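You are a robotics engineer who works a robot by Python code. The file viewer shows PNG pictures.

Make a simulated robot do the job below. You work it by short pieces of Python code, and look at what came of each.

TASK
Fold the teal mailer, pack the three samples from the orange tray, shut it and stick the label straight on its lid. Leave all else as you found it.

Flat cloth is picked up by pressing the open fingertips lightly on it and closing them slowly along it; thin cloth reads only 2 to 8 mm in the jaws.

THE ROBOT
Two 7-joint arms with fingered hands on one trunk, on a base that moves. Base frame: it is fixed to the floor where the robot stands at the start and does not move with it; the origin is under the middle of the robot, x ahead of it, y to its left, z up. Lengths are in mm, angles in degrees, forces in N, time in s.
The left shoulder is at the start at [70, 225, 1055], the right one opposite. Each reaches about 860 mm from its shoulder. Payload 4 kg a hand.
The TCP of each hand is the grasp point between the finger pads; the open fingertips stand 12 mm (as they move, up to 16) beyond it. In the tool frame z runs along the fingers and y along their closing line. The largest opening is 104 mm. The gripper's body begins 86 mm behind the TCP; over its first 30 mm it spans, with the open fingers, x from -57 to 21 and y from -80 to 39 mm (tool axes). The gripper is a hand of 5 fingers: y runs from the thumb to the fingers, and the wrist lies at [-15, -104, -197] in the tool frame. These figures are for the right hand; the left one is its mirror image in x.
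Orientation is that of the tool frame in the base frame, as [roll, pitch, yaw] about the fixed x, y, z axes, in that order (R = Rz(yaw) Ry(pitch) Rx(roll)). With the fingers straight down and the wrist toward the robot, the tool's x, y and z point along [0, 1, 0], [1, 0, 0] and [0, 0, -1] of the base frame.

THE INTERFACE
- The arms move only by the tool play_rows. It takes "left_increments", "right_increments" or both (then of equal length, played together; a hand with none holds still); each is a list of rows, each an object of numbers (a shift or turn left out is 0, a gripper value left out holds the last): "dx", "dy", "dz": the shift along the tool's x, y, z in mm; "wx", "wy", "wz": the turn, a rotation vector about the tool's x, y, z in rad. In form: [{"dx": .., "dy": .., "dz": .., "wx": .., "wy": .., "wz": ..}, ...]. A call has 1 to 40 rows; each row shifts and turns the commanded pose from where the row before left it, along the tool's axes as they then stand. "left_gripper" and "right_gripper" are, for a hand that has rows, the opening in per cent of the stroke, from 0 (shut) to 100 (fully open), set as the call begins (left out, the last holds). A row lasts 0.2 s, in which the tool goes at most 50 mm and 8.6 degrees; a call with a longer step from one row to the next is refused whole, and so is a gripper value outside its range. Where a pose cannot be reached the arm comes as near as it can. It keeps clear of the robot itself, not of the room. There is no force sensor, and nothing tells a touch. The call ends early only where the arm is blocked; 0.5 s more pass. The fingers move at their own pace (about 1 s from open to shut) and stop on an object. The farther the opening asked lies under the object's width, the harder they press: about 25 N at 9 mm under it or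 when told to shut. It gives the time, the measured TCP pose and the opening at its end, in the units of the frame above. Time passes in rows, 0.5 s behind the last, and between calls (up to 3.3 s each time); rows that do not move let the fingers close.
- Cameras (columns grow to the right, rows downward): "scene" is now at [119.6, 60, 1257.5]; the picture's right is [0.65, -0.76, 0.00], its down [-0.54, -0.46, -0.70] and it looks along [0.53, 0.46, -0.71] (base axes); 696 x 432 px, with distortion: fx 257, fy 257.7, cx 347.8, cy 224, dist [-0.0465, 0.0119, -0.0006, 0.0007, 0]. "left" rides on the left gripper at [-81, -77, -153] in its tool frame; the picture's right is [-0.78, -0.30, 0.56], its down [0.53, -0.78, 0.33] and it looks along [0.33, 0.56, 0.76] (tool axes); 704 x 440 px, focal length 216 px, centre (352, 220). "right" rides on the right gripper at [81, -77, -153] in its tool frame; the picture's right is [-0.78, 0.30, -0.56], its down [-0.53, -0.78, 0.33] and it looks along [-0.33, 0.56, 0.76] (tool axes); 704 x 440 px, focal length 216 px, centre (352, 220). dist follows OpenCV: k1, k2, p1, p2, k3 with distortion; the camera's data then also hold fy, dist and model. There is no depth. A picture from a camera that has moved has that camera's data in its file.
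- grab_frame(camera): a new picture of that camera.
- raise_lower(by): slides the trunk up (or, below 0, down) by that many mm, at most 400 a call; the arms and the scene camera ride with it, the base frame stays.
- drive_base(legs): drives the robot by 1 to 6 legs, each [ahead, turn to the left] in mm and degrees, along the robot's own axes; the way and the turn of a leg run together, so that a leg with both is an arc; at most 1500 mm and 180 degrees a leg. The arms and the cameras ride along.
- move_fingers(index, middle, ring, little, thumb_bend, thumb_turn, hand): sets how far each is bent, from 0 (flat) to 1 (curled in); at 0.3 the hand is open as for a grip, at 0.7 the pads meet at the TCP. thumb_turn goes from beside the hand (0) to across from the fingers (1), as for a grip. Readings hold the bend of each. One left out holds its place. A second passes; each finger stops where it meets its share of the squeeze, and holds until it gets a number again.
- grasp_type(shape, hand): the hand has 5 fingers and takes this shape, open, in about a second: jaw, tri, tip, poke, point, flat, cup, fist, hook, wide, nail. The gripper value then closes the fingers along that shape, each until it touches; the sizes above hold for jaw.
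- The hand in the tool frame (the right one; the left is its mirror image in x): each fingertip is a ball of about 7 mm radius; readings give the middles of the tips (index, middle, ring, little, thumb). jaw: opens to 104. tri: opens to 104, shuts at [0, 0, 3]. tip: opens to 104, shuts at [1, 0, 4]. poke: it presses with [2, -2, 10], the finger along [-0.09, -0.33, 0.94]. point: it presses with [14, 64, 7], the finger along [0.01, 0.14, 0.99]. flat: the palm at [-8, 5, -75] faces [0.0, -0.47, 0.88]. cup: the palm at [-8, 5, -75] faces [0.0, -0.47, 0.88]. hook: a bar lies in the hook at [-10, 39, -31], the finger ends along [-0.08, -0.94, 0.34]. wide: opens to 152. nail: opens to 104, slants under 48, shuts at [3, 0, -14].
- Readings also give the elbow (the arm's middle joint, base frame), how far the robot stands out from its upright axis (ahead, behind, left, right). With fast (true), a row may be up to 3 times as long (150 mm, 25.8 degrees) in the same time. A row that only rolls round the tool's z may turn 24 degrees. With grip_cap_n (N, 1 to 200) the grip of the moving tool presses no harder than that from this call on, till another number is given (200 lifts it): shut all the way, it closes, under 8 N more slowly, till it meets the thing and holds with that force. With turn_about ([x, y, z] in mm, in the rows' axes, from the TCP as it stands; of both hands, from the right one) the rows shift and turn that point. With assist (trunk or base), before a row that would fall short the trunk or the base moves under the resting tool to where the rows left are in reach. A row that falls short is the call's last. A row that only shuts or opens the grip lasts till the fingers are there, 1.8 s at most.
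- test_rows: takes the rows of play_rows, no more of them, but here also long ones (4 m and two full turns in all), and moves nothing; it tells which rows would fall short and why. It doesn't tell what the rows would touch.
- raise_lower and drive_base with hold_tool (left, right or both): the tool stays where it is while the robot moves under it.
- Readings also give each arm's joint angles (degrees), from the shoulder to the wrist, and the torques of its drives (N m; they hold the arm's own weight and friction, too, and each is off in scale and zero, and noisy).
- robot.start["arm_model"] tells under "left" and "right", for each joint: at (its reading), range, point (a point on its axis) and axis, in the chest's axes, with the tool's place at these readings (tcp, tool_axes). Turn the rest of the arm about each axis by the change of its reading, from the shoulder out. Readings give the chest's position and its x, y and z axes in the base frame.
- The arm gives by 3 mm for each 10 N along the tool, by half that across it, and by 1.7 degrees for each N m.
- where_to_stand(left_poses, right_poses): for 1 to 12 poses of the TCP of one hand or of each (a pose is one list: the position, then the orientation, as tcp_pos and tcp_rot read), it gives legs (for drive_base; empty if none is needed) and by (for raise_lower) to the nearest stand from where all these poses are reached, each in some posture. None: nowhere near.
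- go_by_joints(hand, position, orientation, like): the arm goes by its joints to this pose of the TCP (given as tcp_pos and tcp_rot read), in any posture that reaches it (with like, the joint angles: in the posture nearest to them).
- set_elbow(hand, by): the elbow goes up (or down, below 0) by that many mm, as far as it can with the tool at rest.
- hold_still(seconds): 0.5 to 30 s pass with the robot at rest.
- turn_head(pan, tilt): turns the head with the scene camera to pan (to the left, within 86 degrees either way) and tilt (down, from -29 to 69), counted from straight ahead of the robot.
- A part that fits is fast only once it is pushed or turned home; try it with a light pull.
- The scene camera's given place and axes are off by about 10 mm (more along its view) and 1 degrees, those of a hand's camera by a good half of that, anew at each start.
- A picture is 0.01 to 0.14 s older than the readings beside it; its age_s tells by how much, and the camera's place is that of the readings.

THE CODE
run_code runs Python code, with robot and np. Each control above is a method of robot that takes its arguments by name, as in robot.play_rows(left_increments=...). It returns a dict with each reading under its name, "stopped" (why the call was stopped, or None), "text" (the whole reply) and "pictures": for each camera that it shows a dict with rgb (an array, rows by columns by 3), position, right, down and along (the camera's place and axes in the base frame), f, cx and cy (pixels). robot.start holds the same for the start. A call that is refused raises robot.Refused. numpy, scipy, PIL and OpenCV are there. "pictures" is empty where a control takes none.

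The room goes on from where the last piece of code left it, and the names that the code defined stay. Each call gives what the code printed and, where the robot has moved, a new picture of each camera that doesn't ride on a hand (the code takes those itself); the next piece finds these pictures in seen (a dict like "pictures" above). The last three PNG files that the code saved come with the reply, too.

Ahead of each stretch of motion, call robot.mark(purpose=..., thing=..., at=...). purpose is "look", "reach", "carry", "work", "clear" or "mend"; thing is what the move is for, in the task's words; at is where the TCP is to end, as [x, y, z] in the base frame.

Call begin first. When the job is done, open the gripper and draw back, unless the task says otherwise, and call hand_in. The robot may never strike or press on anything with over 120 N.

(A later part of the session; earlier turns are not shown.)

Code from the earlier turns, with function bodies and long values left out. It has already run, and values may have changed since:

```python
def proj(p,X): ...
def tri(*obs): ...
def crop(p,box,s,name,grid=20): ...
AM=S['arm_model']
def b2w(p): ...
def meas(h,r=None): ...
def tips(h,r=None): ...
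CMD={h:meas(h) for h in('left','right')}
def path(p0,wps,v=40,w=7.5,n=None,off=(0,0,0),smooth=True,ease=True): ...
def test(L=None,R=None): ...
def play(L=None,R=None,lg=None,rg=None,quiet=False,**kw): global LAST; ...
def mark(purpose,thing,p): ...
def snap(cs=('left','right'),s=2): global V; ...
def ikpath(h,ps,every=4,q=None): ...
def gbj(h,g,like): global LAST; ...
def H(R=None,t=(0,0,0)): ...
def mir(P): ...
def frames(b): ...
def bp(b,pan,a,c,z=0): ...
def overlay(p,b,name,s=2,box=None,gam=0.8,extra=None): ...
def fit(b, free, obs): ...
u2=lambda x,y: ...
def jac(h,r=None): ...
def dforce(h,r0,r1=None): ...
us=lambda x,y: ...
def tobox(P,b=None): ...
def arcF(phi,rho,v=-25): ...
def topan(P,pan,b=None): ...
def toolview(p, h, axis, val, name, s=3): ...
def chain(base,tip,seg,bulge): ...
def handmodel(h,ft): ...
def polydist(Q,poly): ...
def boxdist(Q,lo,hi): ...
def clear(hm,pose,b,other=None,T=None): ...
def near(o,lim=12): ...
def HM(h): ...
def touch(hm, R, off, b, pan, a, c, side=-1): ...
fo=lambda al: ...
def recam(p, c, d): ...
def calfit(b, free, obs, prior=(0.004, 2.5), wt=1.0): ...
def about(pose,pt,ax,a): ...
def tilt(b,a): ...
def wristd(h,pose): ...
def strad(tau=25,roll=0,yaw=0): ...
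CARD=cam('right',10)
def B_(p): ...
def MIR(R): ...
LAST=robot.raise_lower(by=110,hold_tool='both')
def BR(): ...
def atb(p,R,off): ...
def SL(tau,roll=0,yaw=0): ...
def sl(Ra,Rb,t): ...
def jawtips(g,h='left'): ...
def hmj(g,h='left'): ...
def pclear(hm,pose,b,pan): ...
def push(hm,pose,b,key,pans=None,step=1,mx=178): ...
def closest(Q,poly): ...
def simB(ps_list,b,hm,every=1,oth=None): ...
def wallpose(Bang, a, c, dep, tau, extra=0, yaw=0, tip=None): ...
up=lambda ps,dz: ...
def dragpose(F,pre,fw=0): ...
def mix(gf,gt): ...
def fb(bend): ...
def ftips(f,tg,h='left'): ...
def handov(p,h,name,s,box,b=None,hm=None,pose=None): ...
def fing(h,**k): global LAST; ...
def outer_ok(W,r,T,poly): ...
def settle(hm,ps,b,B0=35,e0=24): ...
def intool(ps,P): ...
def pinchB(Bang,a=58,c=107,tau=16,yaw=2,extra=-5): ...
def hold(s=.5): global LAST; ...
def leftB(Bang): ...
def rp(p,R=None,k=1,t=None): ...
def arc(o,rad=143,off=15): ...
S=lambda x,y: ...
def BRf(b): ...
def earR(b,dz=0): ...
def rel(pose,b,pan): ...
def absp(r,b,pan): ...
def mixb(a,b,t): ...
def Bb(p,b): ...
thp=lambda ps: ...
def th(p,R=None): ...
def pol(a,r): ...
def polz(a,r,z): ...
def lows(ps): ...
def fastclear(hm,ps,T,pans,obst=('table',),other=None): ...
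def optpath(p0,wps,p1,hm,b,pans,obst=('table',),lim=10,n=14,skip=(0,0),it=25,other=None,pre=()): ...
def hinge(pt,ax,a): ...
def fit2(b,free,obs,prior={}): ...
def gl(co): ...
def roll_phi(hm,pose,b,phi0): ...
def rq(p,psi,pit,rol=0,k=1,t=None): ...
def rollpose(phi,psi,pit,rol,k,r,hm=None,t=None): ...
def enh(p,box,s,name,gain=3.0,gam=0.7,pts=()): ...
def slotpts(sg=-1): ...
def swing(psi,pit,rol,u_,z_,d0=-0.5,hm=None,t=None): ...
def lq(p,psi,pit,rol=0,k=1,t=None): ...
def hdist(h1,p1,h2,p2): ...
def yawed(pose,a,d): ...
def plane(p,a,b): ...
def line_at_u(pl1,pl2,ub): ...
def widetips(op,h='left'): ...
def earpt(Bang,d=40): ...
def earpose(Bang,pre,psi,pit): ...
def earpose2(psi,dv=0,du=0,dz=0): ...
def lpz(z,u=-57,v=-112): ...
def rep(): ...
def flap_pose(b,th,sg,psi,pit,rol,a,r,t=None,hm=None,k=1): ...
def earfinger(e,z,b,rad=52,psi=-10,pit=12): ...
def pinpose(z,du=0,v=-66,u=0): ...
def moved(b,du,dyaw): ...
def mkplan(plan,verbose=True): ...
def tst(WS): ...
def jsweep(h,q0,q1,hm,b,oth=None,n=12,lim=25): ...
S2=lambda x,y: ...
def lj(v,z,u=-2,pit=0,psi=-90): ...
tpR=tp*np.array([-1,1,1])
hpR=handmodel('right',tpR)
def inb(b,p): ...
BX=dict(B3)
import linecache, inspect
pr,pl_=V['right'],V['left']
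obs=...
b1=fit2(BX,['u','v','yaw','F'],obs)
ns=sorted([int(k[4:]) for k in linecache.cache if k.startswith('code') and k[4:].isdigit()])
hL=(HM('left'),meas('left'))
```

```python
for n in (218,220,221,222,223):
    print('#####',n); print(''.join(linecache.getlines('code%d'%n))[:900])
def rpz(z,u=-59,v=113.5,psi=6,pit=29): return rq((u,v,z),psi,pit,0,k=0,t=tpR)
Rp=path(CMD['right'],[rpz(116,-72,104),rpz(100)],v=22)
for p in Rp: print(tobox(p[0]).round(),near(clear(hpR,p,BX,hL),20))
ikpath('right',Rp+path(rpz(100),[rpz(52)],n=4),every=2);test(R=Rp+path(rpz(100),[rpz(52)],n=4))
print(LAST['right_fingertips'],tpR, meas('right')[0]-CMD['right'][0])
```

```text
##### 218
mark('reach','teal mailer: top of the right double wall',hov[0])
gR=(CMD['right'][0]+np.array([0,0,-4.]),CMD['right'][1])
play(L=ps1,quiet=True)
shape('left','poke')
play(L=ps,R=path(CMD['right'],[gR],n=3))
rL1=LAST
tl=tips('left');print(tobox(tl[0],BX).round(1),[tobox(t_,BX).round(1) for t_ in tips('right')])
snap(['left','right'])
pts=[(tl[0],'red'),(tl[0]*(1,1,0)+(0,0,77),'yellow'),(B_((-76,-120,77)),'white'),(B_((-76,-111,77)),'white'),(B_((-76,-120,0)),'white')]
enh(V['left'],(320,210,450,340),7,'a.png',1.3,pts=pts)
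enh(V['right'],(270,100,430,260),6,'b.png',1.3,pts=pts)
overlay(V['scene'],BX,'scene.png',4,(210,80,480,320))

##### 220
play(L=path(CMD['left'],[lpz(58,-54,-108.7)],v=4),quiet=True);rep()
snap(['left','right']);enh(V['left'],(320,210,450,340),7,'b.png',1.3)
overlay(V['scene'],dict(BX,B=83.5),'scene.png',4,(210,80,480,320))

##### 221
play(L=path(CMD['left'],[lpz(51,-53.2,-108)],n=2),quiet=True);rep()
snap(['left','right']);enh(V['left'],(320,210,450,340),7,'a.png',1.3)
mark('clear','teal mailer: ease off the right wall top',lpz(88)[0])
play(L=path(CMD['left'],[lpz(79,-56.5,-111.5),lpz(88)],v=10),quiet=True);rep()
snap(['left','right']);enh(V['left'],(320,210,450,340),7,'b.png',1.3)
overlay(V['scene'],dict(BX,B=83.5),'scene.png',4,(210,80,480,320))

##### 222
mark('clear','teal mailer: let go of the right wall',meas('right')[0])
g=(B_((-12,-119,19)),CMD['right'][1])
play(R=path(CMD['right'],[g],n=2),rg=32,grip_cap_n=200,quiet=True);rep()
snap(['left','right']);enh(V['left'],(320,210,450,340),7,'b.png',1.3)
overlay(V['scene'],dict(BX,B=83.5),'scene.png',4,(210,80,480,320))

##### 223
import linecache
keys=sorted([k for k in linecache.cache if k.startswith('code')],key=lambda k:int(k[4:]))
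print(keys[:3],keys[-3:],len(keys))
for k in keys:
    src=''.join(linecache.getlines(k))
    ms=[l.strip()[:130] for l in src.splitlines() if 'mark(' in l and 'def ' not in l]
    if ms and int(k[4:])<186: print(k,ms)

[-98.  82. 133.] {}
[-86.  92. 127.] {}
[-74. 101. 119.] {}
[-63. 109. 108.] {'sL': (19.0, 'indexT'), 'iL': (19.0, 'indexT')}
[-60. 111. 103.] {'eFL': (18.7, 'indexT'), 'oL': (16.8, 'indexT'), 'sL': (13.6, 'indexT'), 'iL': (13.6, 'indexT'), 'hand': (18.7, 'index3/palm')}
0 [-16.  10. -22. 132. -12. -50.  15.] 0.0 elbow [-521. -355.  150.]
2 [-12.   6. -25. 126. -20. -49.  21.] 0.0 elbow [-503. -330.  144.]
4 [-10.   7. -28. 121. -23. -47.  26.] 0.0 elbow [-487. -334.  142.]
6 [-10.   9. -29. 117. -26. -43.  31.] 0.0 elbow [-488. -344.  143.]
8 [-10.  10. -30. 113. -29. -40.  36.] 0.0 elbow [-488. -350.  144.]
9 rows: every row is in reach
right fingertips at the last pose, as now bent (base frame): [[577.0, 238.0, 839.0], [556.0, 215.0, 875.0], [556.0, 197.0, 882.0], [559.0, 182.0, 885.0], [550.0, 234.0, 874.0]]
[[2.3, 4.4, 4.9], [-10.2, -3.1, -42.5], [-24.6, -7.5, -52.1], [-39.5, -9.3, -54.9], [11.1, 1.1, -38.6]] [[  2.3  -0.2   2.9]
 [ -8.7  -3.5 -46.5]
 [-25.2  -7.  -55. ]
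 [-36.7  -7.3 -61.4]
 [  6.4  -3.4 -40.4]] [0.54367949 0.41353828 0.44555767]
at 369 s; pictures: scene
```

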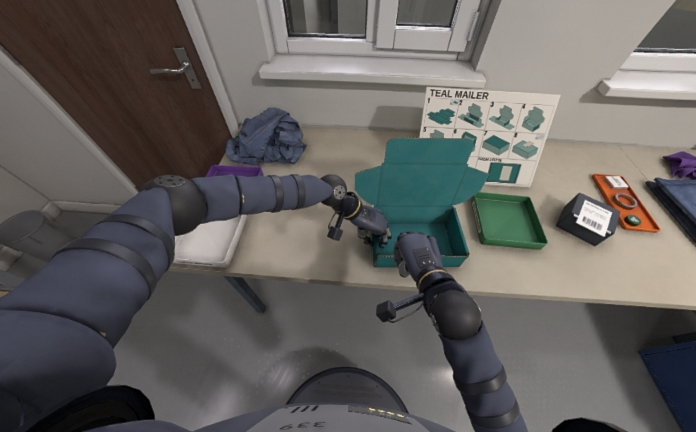

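```python
tpR=np.array(LAST['right_fingertips'],float);hpR=handmodel('right',tpR)
Rp=path(CMD['right'],[rpz(116,-72,104),rpz(98)],v=22)
mark('reach','teal mailer: top of the left double wall',Rp[-1][0])
play(R=Rp)
rR1=LAST
print(LAST['right_fingertips'])
tr_=tips('right');print(tobox(tr_[0],BX).round(1),[tobox(t_,BX).round(1) for t_ in tips('left')])
snap([])
pts=[(tr_[0],'red'),(tr_[0]*(1,1,0)+(0,0,77),'yellow'),(B_((-76,120,77)),'white'),(B_((-76,111,77)),'white'),(B_((-76,120,0)),'white')]
c=proj(V['right'],tr_[0])[0].round().astype(int);print(c)
enh(V['right'],(c[0]-70,c[1]-55,c[0]+60,c[1]+75),7,'a.png',1.3,pts=pts)
c=proj(V['left'],tr_[0])[0].round().astype(int);print(c)
enh(V['left'],(c[0]-60,c[1]-50,c[0]+70,c[1]+80),7,'b.png',2,pts=pts)
overlay(V['scene'],BX,'scene.png',4,(270,80,540,320))
```

```text
t 370.6 rows 4 chest z 1254.8
left tcp [  -3.7 -112.8   25.1] err [-0.7  0.1  2.4] rot err [-0.1  0.  -0.4] open 19.4 jaw elbow [-157.  219.  349.]
   tips [[-10.0, -134.7, 20.6], [5.7, -133.9, 22.4], [24.8, -133.1, 24.5], [38.6, -154.4, 37.0], [-5.3, -115.8, 26.6]]
   q [69.1, 14.6, -102.6, 67.5, 109.3, -38.6, -54.2] tau [19.54, -1.49, 5.19, 0.81, 0.31, 0.55, 0.04]
right tcp [ -49.7 -134.2   98.1] err [ 2.4  0.8 -1.1] rot err [ 0.  -0.2  0. ] open 0.0 poke elbow [-483. -346.  143.]
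   tips [[-50.0, -130.5, 95.6], [-74.3, -148.4, 137.2], [-78.2, -165.0, 142.7], [-79.6, -177.5, 148.0], [-73.3, -132.8, 131.9]]
   q [-8.9, 9.5, -30.0, 120.4, -25.1, -47.3, 30.1] tau [4.02, -0.55, 0.8, 7.02, -0.47, 1.07, 0.11]
[[3.7, -0.8, 2.4], [-9.4, -4.3, -47.2], [-25.0, -7.6, -55.3], [-37.0, -8.2, -61.8], [5.7, -3.5, -40.7]]
[-62.5 114.9  96.6] [array([-23. , 107.5,  21.6]), array([ -7.3, 107. ,  23.4]), array([ 11.8, 106.3,  25.5]), array([23.9, 84. , 38. ]), array([-16.8, 126. ,  27.6])]
[347 261]
[336 173]
at 371 s; pictures: scene, a.png, b.png, scene.png
```

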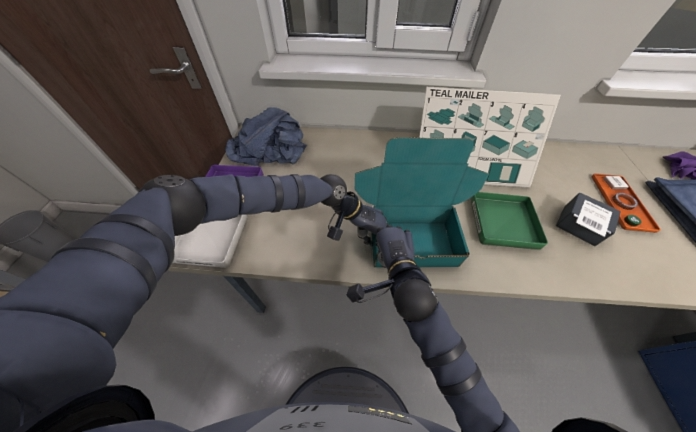

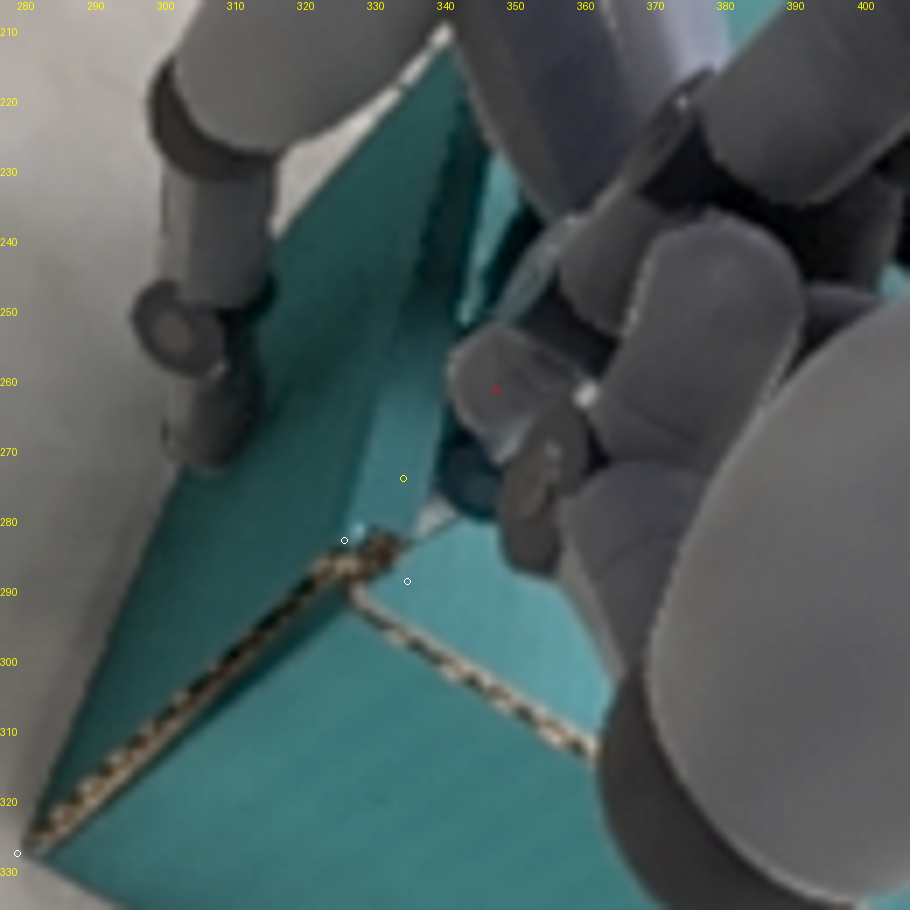

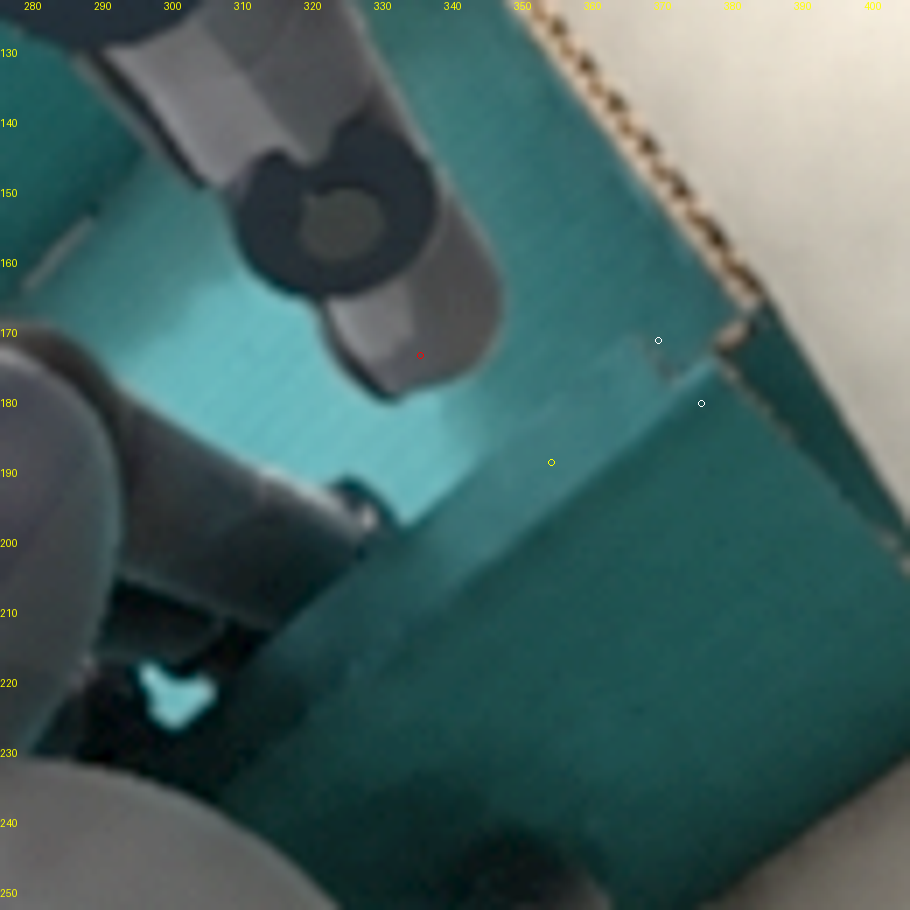

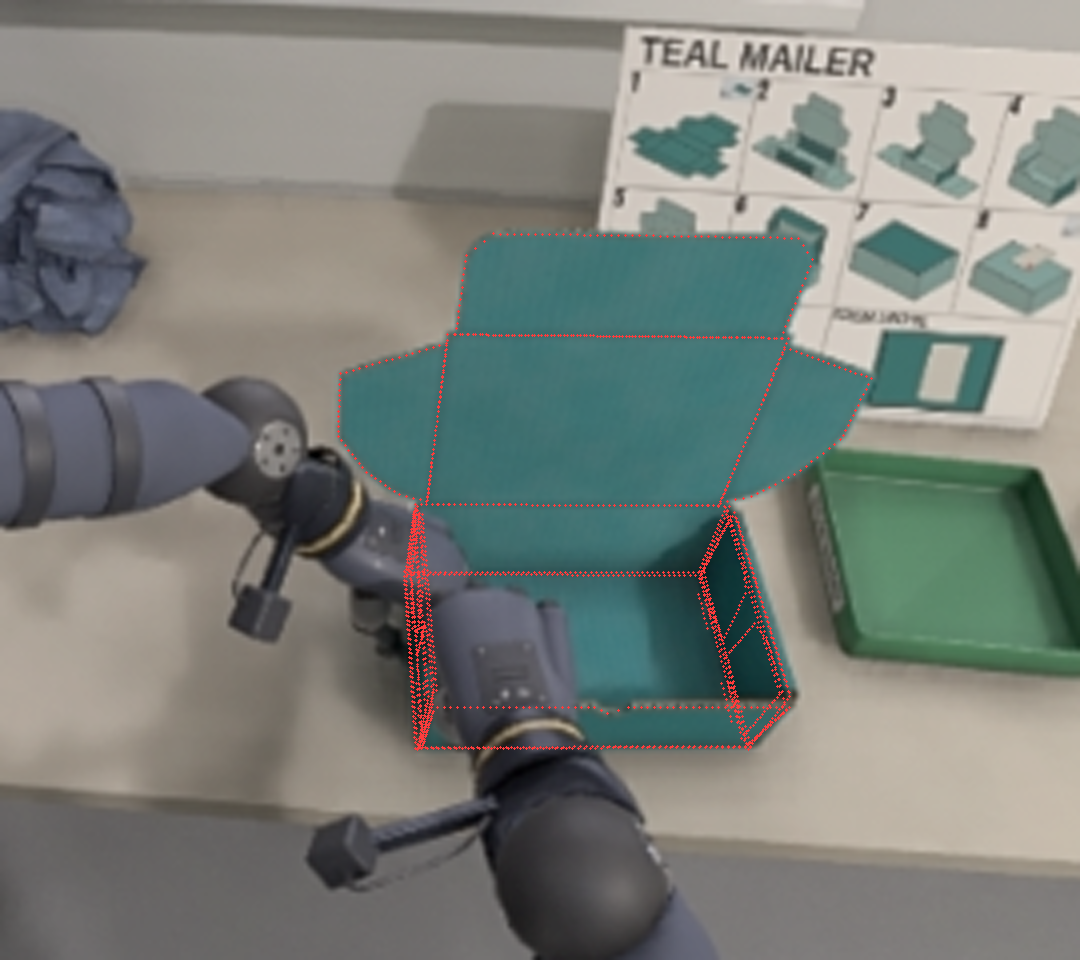

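```python
tpR=np.array(LAST['right_fingertips'],float);hpR=handmodel('right',tpR)
eR=meas('right')[0]-CMD['right'][0];print(eR)
def rpz(z,u=-60.5,v=114.5,psi=6,pit=29):
    g=rq((u,v,z),psi,pit,0,k=0,t=tpR);return (g[0]-eR*0.6,g[1])
def repR():
    print('tip',tobox(tips('right')[0],BX).round(1),'tcp',tobox(meas('right')[0],BX).round(1),'L',[tobox(t_,BX).round(1) for t_ in tips('left')],LAST['left_opening']);dforce('right',rR1)
mark('work','teal mailer: press the left wall top down',rpz(73)[0])
play(R=path(CMD['right'],[rpz(88),rpz(83.5),rpz(73,-59.5,113.7)],v=6),quiet=True);repR()
snap([]);enh(V['right'],(280,200,410,330),7,'a.png',1.3);enh(V['left'],(290,130,420,260),7,'b.png',2)
```

```text
[ 2.35980201  0.77550151 -1.05247424]
tip [-59.2 112.9  80.9] tcp [-59.7 110.4  83.5] L [array([-23.4, 107.6,  21.4]), array([ -7.7, 107.1,  23.3]), array([ 11.4, 106.3,  25.4]), array([23.5, 84. , 37.8]), array([-17.8, 124.9,  28.4])] 19.2
right dF on hand [-2.5  1.3 13.1] dtau [-4.3   2.34  0.49 -6.27  0.5  -2.13 -0.28]
at 372 s; pictures: scene, a.png, b.png
```

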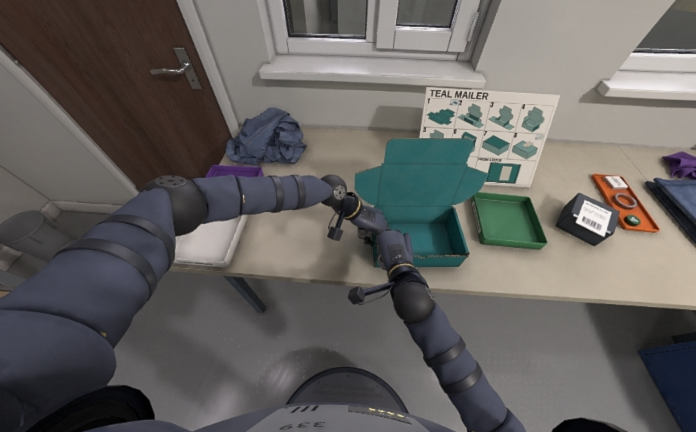

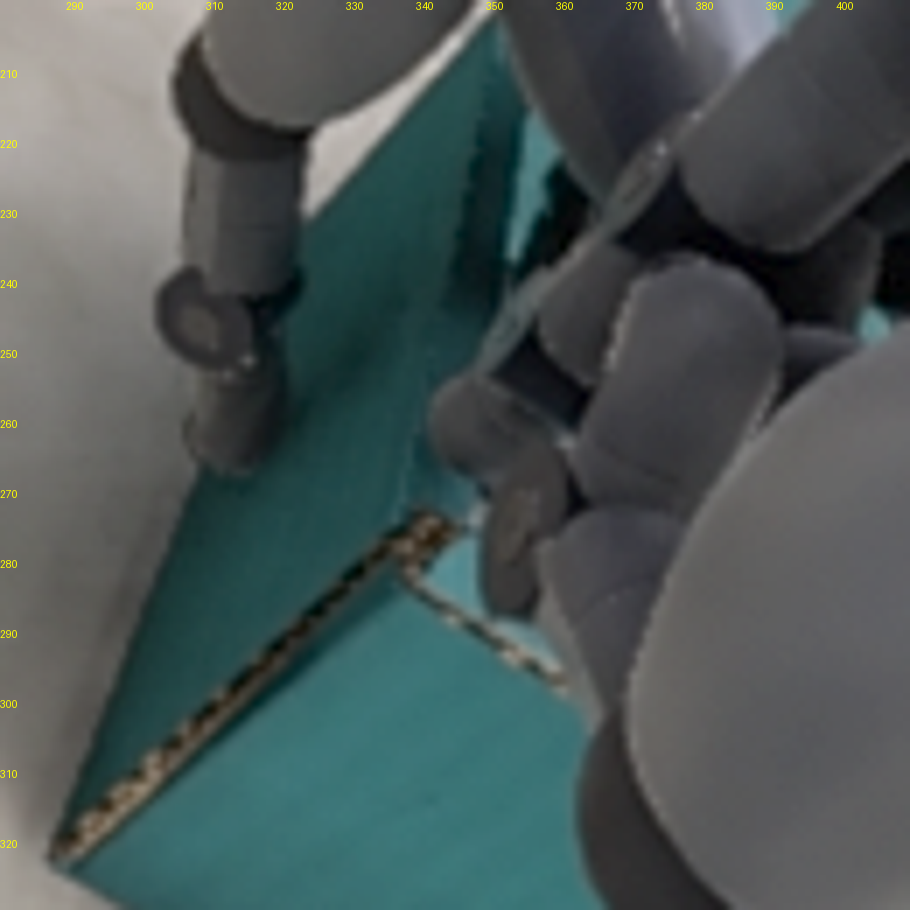

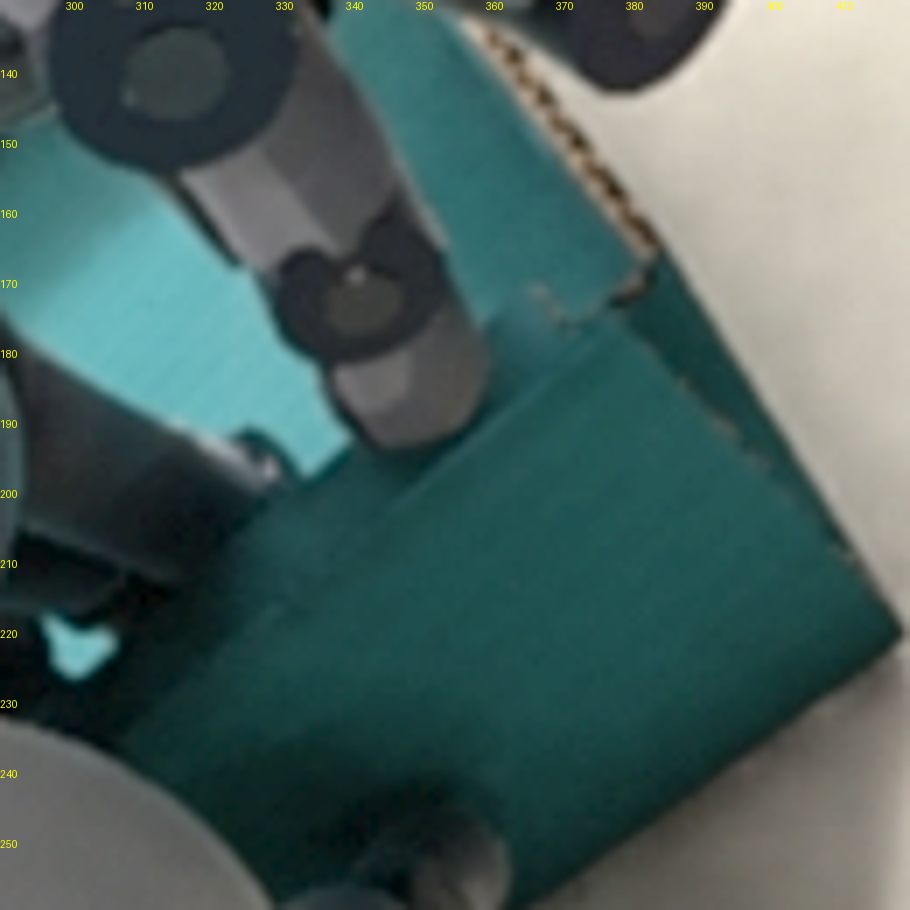

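```python
play(L=[CMD['left']]*3,lg=0,grip_cap_n=5,quiet=True);repR()
play(R=path(CMD['right'],[rpz(58,-57.5,112.3)],v=4),quiet=True);repR()
snap([]);enh(V['right'],(280,200,410,330),7,'a.png',1.3);enh(V['left'],(290,130,420,260),7,'b.png',2)
```

```text
tip [-58.3 113.4  81.4] tcp [-60.5 110.6  83.4] L [array([-22.9, 104.5,  22.2]), array([ -6.3, 104. ,  22. ]), array([  9.4, 103.2,  25.4]), array([23. , 84. , 37.1]), array([-15.3, 126.8,  27. ])] 20.6
right dF on hand [-4.8  1.3 12.3] dtau [-2.83  1.9   1.   -5.74  0.24 -1.97 -0.23]
tip [-59.7 113.5  79.4] tcp [-62.  110.6  81.3] L [array([-25.7, 106.4,  22.1]), array([ -8.9, 105.2,  22.6]), array([  7.6, 105.8,  26.4]), array([20.5, 85.3, 37.9]), array([-17.6, 130.6,  25.8])] 18.6
right dF on hand [-11.   -0.5  32.9] dtau [ -9.17   4.38   0.71 -15.52   1.32  -4.59  -0.49]
at 378 s; pictures: scene, a.png, b.png
```

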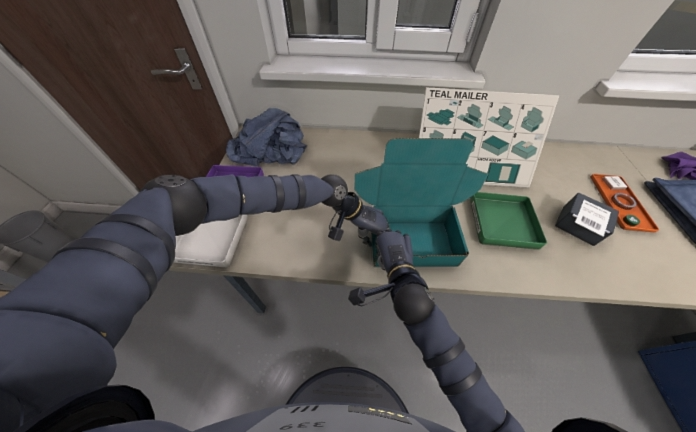

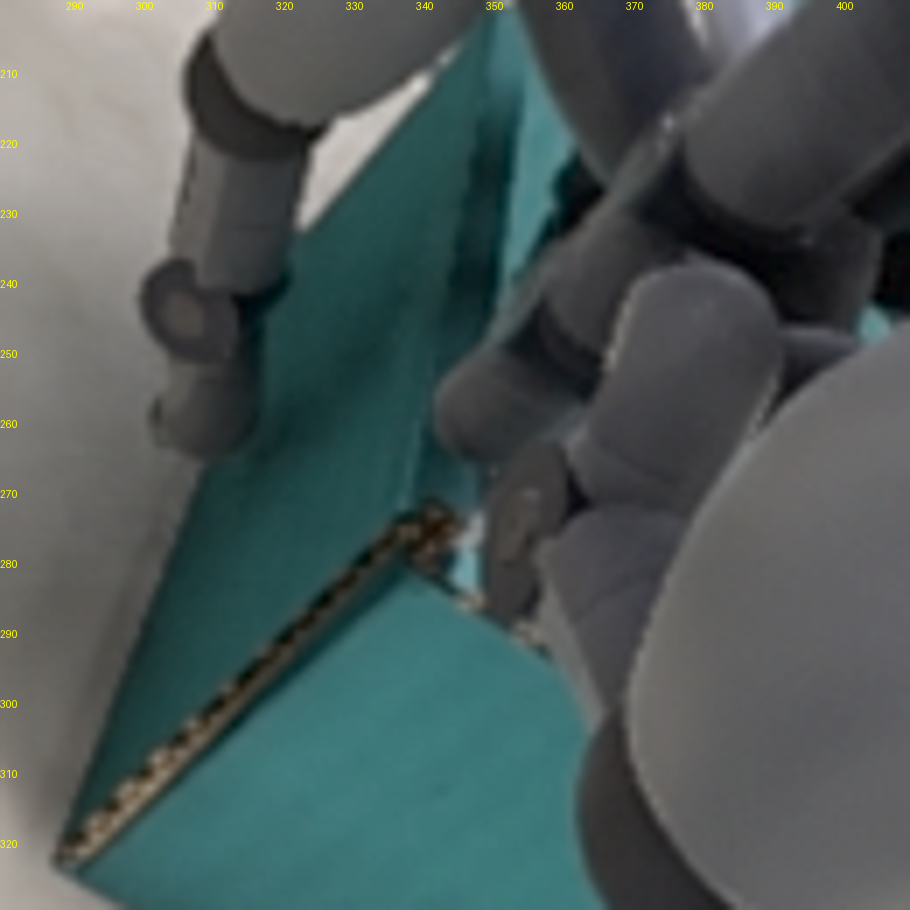

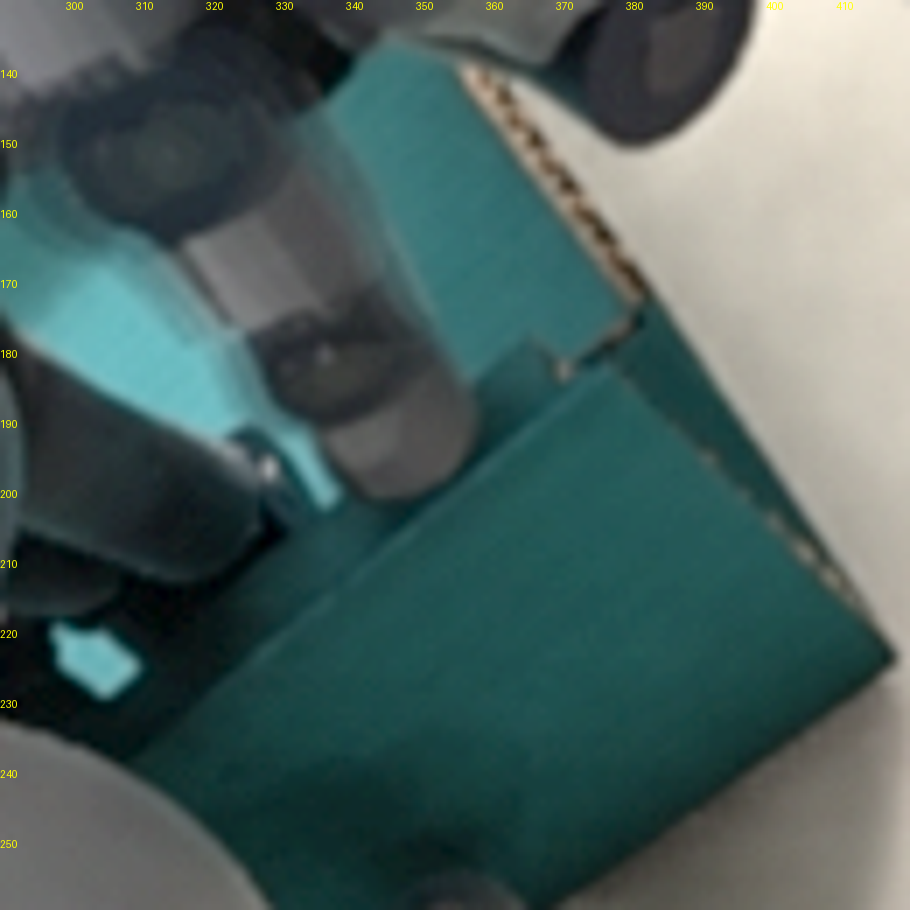

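```python
snap([]);enh(V['right'],(322,255,362,295),22,'a.png',1.8);enh(V['left'],(350,160,395,205),20,'b.png',2.5)
print(LAST['right_bend'],LAST['right_fingertips'],LAST['left_bend'])
c=proj(V['right'],B_((0,-113,76)))[0].round().astype(int);print(c)
enh(V['left'],(270,40,340,110),12,'c.png',2.5)
```

```text
[0.71, 0.93, 0.95, 0.96, 1.0, 1.0] [[2.6, 1.2, 3.0], [-9.4, -4.3, -47.2], [-25.0, -7.6, -55.3], [-37.0, -8.2, -61.8], [5.5, -4.0, -41.7]] [0.58, 0.59, 0.6, 0.46, 0.72, 1.0]
[487 327]
at 383 s; pictures: a.png, b.png, c.png
```

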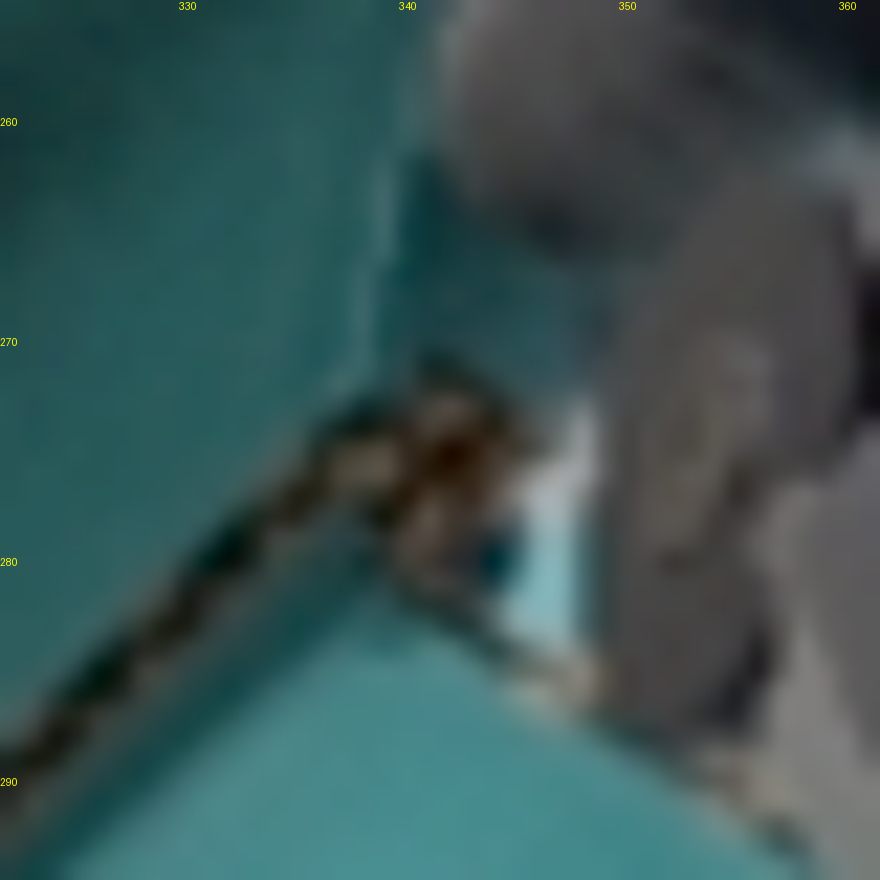

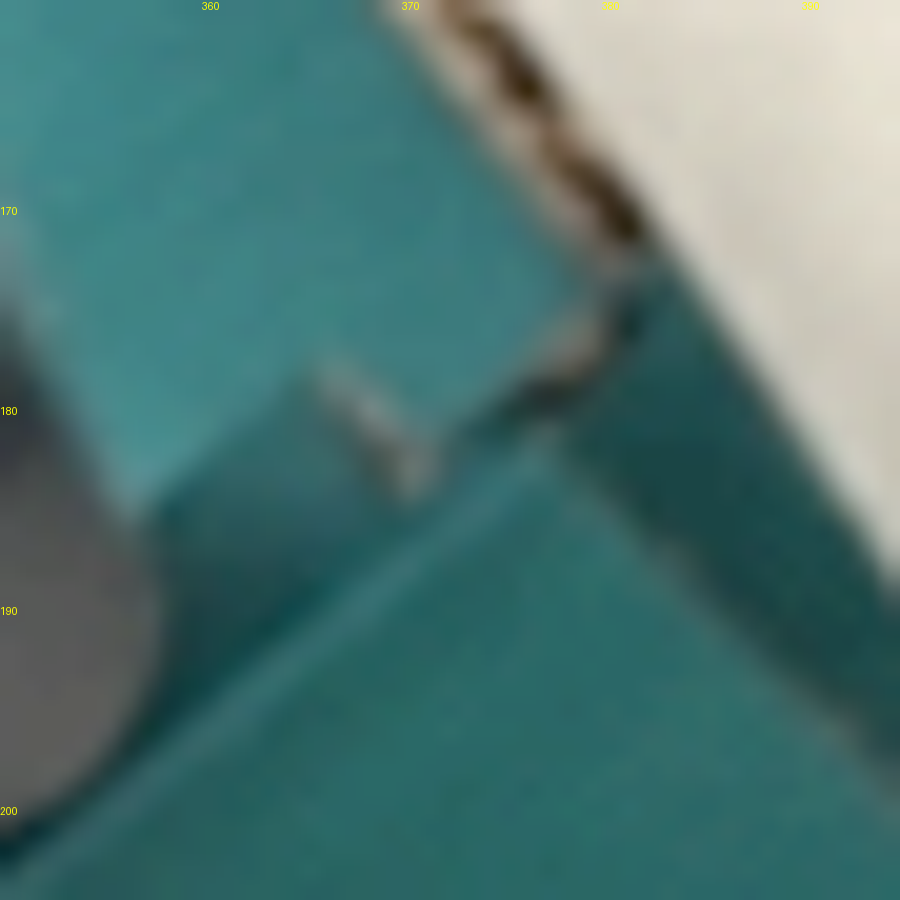

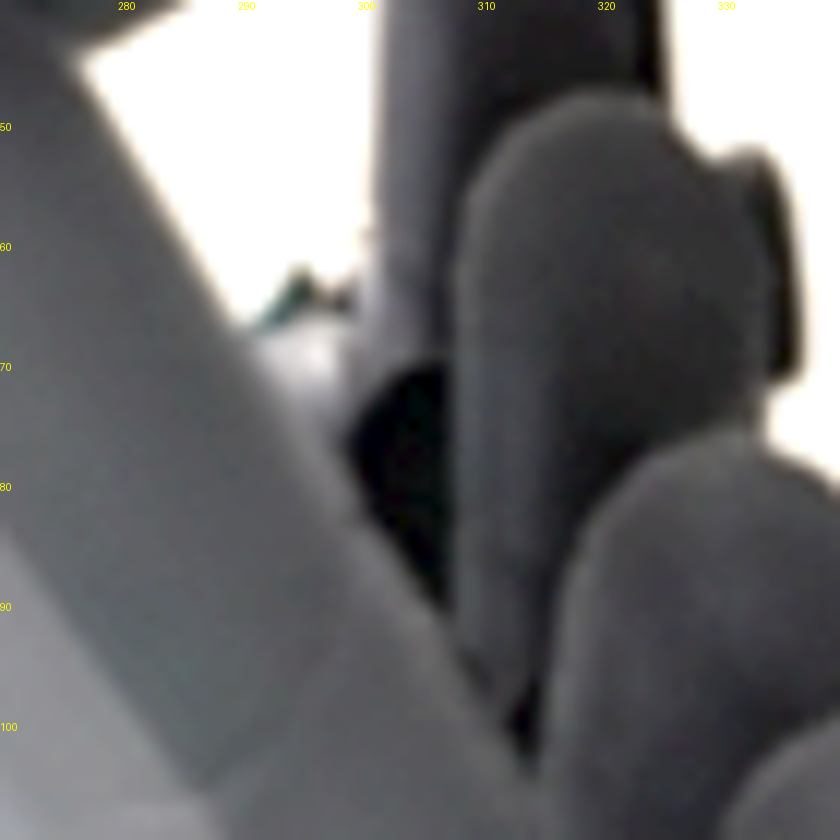

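```python
play(R=path(CMD['right'],[rpz(53,-56.8,111.8)],n=2),quiet=True);repR()
mark('clear','teal mailer: ease off the left wall top',rpz(90)[0])
play(R=path(CMD['right'],[rpz(78,-60,114),rpz(90)],v=10),quiet=True);repR()
snap([]);enh(V['right'],(312,255,362,305),18,'a.png',1.8);enh(V['left'],(345,155,395,205),18,'b.png',2.5)
overlay(V['scene'],BX,'scene.png',4,(270,80,540,320))
```

```text
tip [-55.5 114.3  78.5] tcp [-60.1 111.6  80.9] L [array([-27.2, 106.2,  23. ]), array([-10.3, 105. ,  23.5]), array([  6.2, 105.7,  27.3]), array([18.7, 83.1, 40.2]), array([-19.1, 130.5,  26.7])] 18.6
right dF on hand [-11.4   0.8  35.3] dtau [ -9.97   4.95   1.   -16.82   1.18  -5.18  -0.62]
tip [-58.7 113.5  90.8] tcp [-61.9 110.7  93.8] L [array([-21.8, 108.2,  22.4]), array([ -6. , 105.6,  24.3]), array([ 10.2, 106.7,  25.5]), array([23. , 82.9, 38.6]), array([-15.3, 131.8,  25.4])] 18.3
right dF on hand [-2.3 -0.1  1.7] dtau [ 0.39  0.3   0.14 -0.75 -0.08 -0.14 -0.02]
at 387 s; pictures: scene, a.png, b.png, scene.png
```

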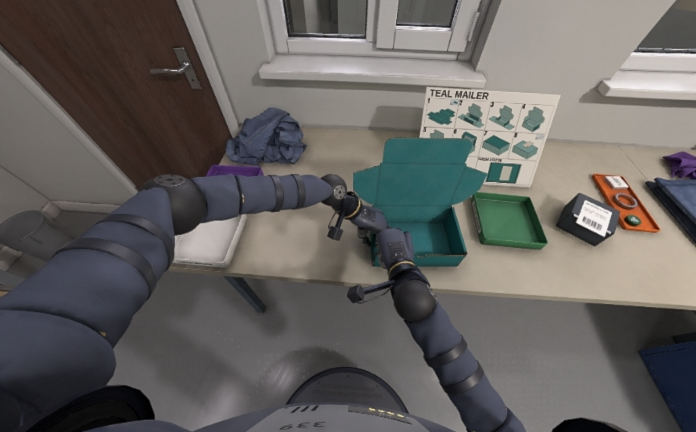

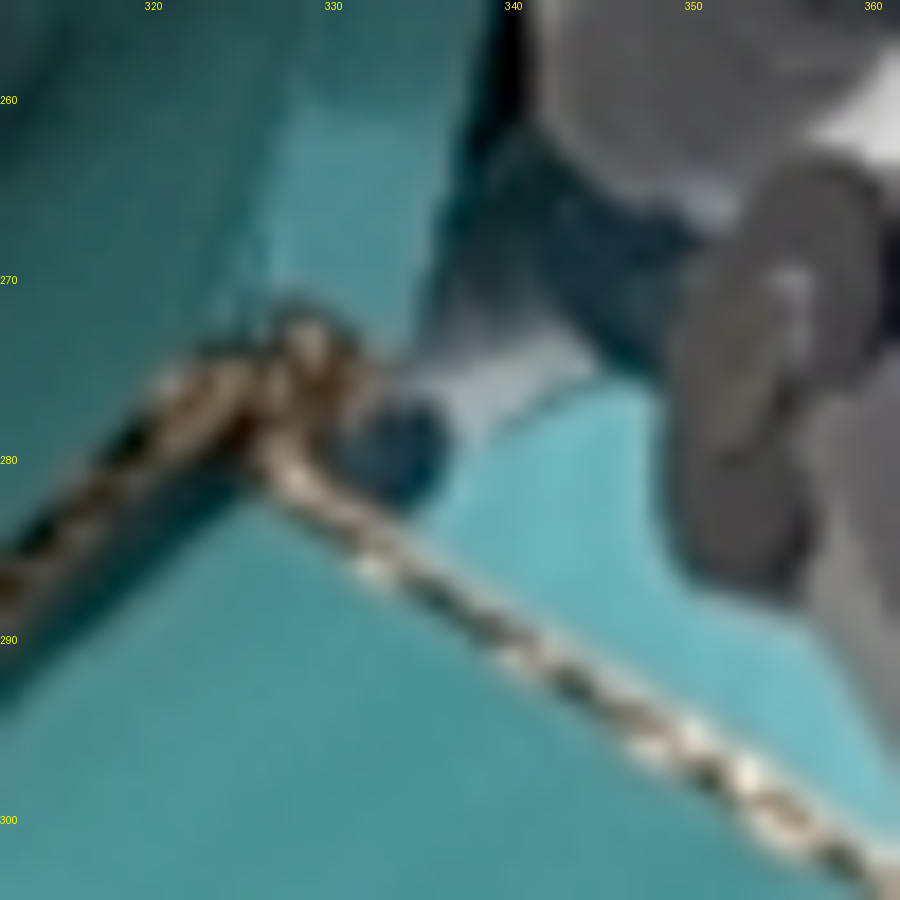

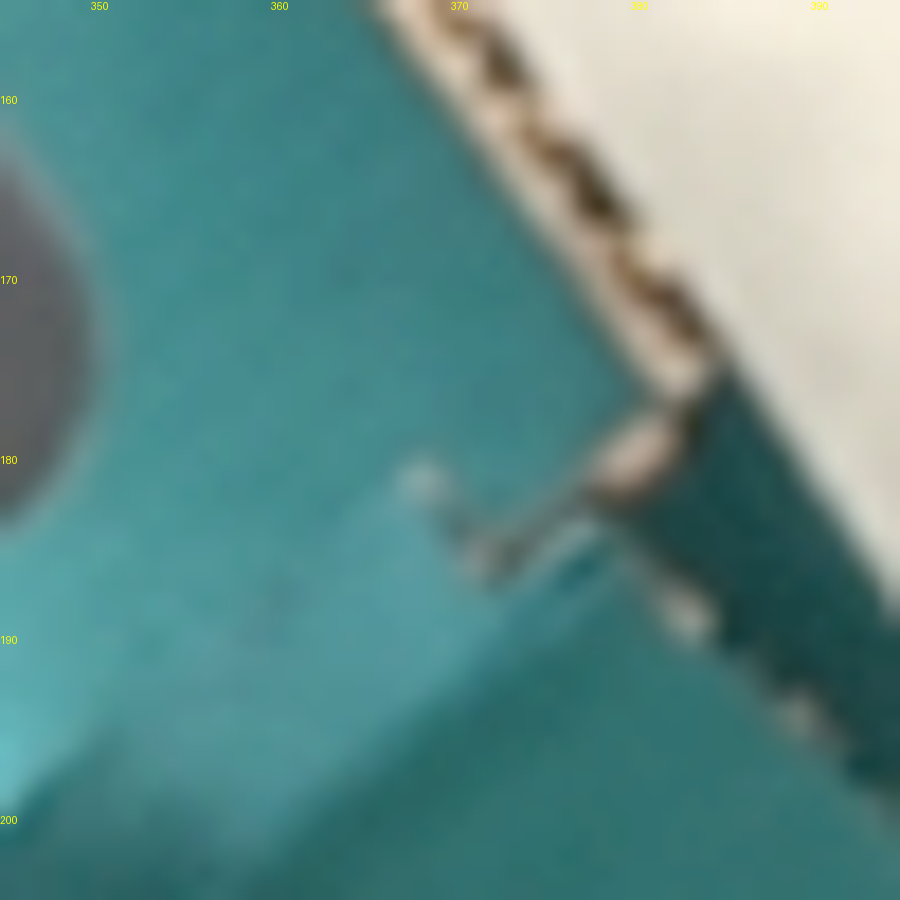

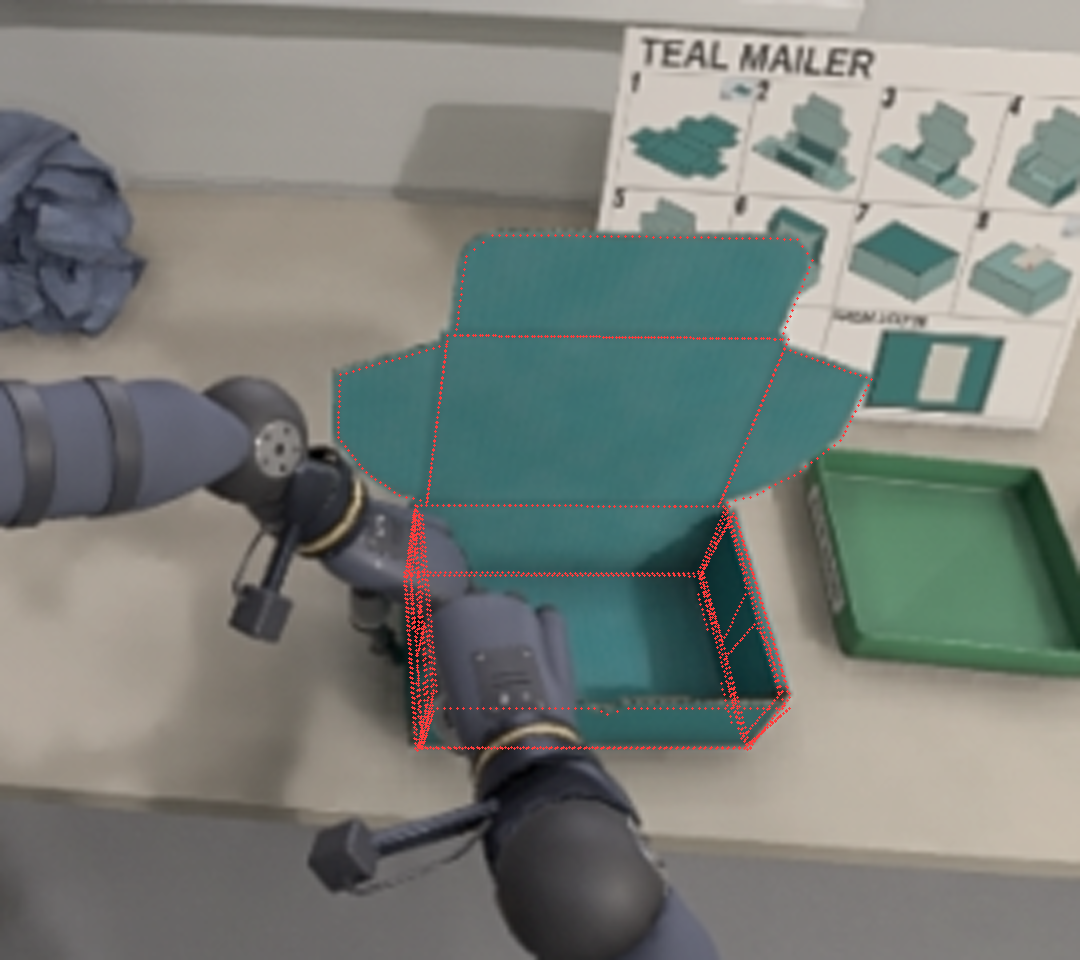

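```python
am=robot.start['arm_model']
for h in('left','right'): print(h,[j['range'] for j in am[h]['joints']] if 'joints' in am[h] else am[h].keys())
print(LAST['text'][-700:])
crop(CARD,(0,0,CARD['rgb'].shape[1],CARD['rgb'].shape[0]),2,'card.png') if isinstance(CARD,dict) else print(type(CARD))
```

```text
left dict_keys(['at', 'range', 'point', 'axis', 'slides', 'tcp', 'tool_axes'])
right dict_keys(['at', 'range', 'point', 'axis', 'slides', 'tcp', 'tool_axes'])
ht_shape: poke
right_bend: [0.71, 0.93, 0.95, 0.96, 1.0, 1.0]
right_fingertips: [[2.5, 1.6, 4.3], [-9.4, -4.3, -47.2], [-25.0, -7.6, -55.3], [-37.0, -8.2, -61.8], [5.5, -4.0, -41.7]]
right_joint angles: [-7.9, 11.6, -31.6, 119.4, -26.2, -47.2, 33.7]
right_joint torques: [4.41, -0.25, 0.94, 6.27, -0.55, 0.93, 0.09]
right_elbow: [227.4, -108.4, 931.3]
right joints allow a turn about the tool's z of: [20.0, -310.0]
trunk travel left (down, up): [-751.0, 189.0]
robot x, y, heading: [96.1, 148.5, 17.8]
stands out: [595.0, 270.0, 364.0, 350.0]
chest position: [98.7, 146.8, 1256.3]
chest axes: [[0.9512, 0.3086, -0.0001], [-0.3086, 0.9512, 0.0001], [0.0001, -0.0001, 1.0]]
head pan, tilt: [2.9, 55.0]
at 387 s; pictures: card.png
```

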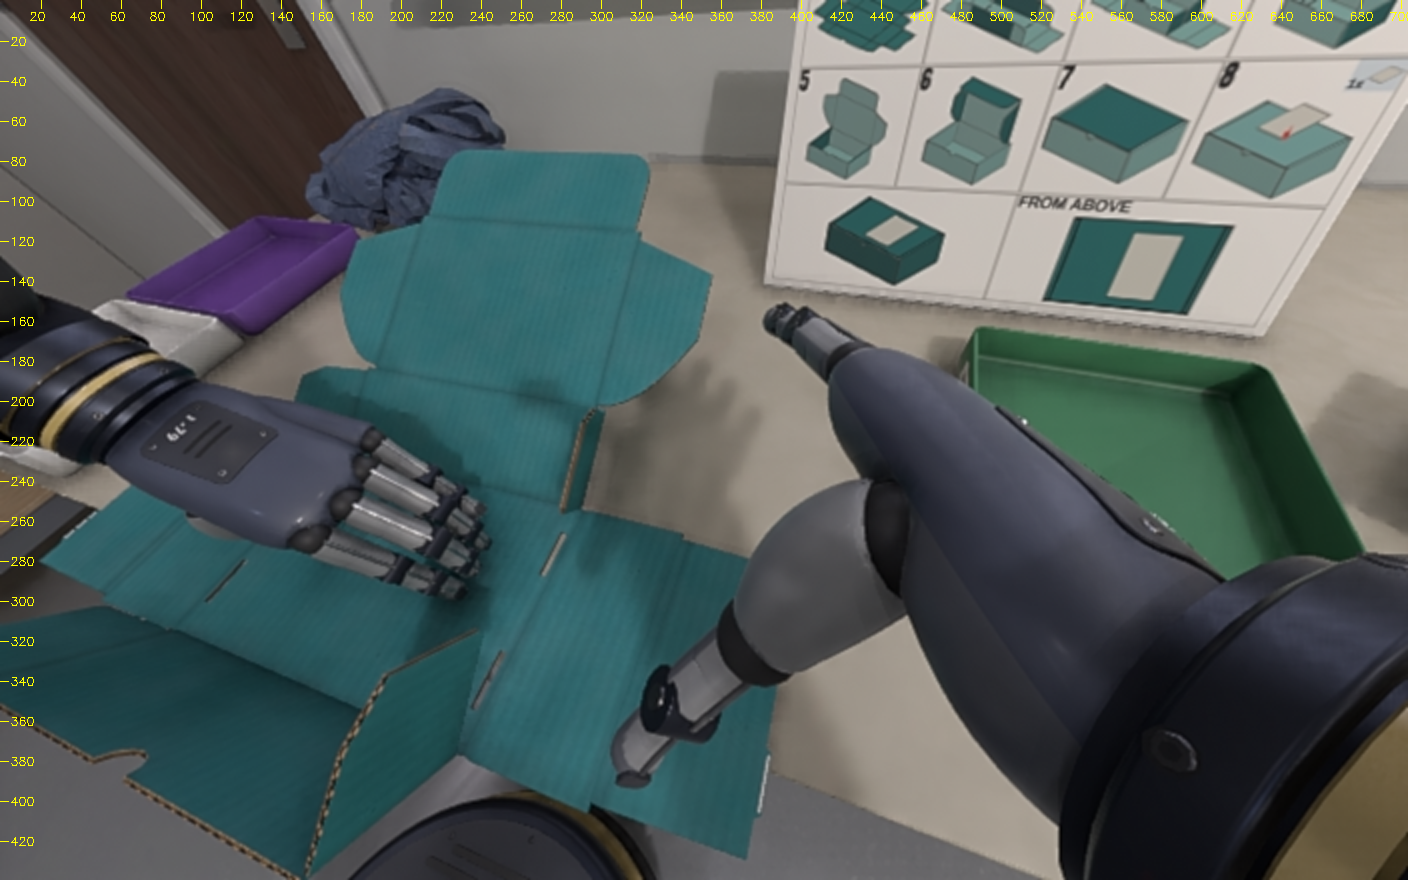

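```python
print(AM['left']['range'],AM['right']['range'])
mL=meas('left');print(tobox(mL[0]).round(1),tobox(CMD['left'][0]).round(1))
g=(B_((-15,122,27)),CMD['left'][1])
mark('clear','teal mailer: let go of the left wall',g[0])
play(L=path(CMD['left'],[g],n=2),lg=32,grip_cap_n=200,quiet=True);repR()
snap([]);enh(V['right'],(270,200,400,330),7,'a.png',1.5);enh(V['left'],(300,140,430,270),7,'b.png',2.2)
overlay(V['scene'],BX,'scene.png',4,(270,80,540,320))
```

```text
[[-66.0, 170.0], [-23.0, 147.0], [-147.0, 147.0], [2.0, 144.0], [-164.0, 164.0], [-115.0, 115.0], [-172.0, 172.0]] [[-66.0, 170.0], [-23.0, 147.0], [-147.0, 147.0], [2.0, 144.0], [-164.0, 164.0], [-115.0, 115.0], [-172.0, 172.0]]
[-15.3 127.3  26.2] [-14.2 128.7  23.7]
tip [-59.8 112.7  91.3] tcp [-61.8 110.3  93.6] L [array([-22.8,  95.6,  26.7]), array([-6.8, 94.3, 26.2]), array([ 9.6, 95.5, 29.5]), array([22.2, 73.1, 42.4]), array([-14.7, 132.8,  28.1])] 29.5
right dF on hand [-0.5  0.2  0.5] dtau [-0.27 -0.45  0.38 -0.3  -0.11 -0.08  0.02]
at 388 s; pictures: scene, a.png, b.png, scene.png
```

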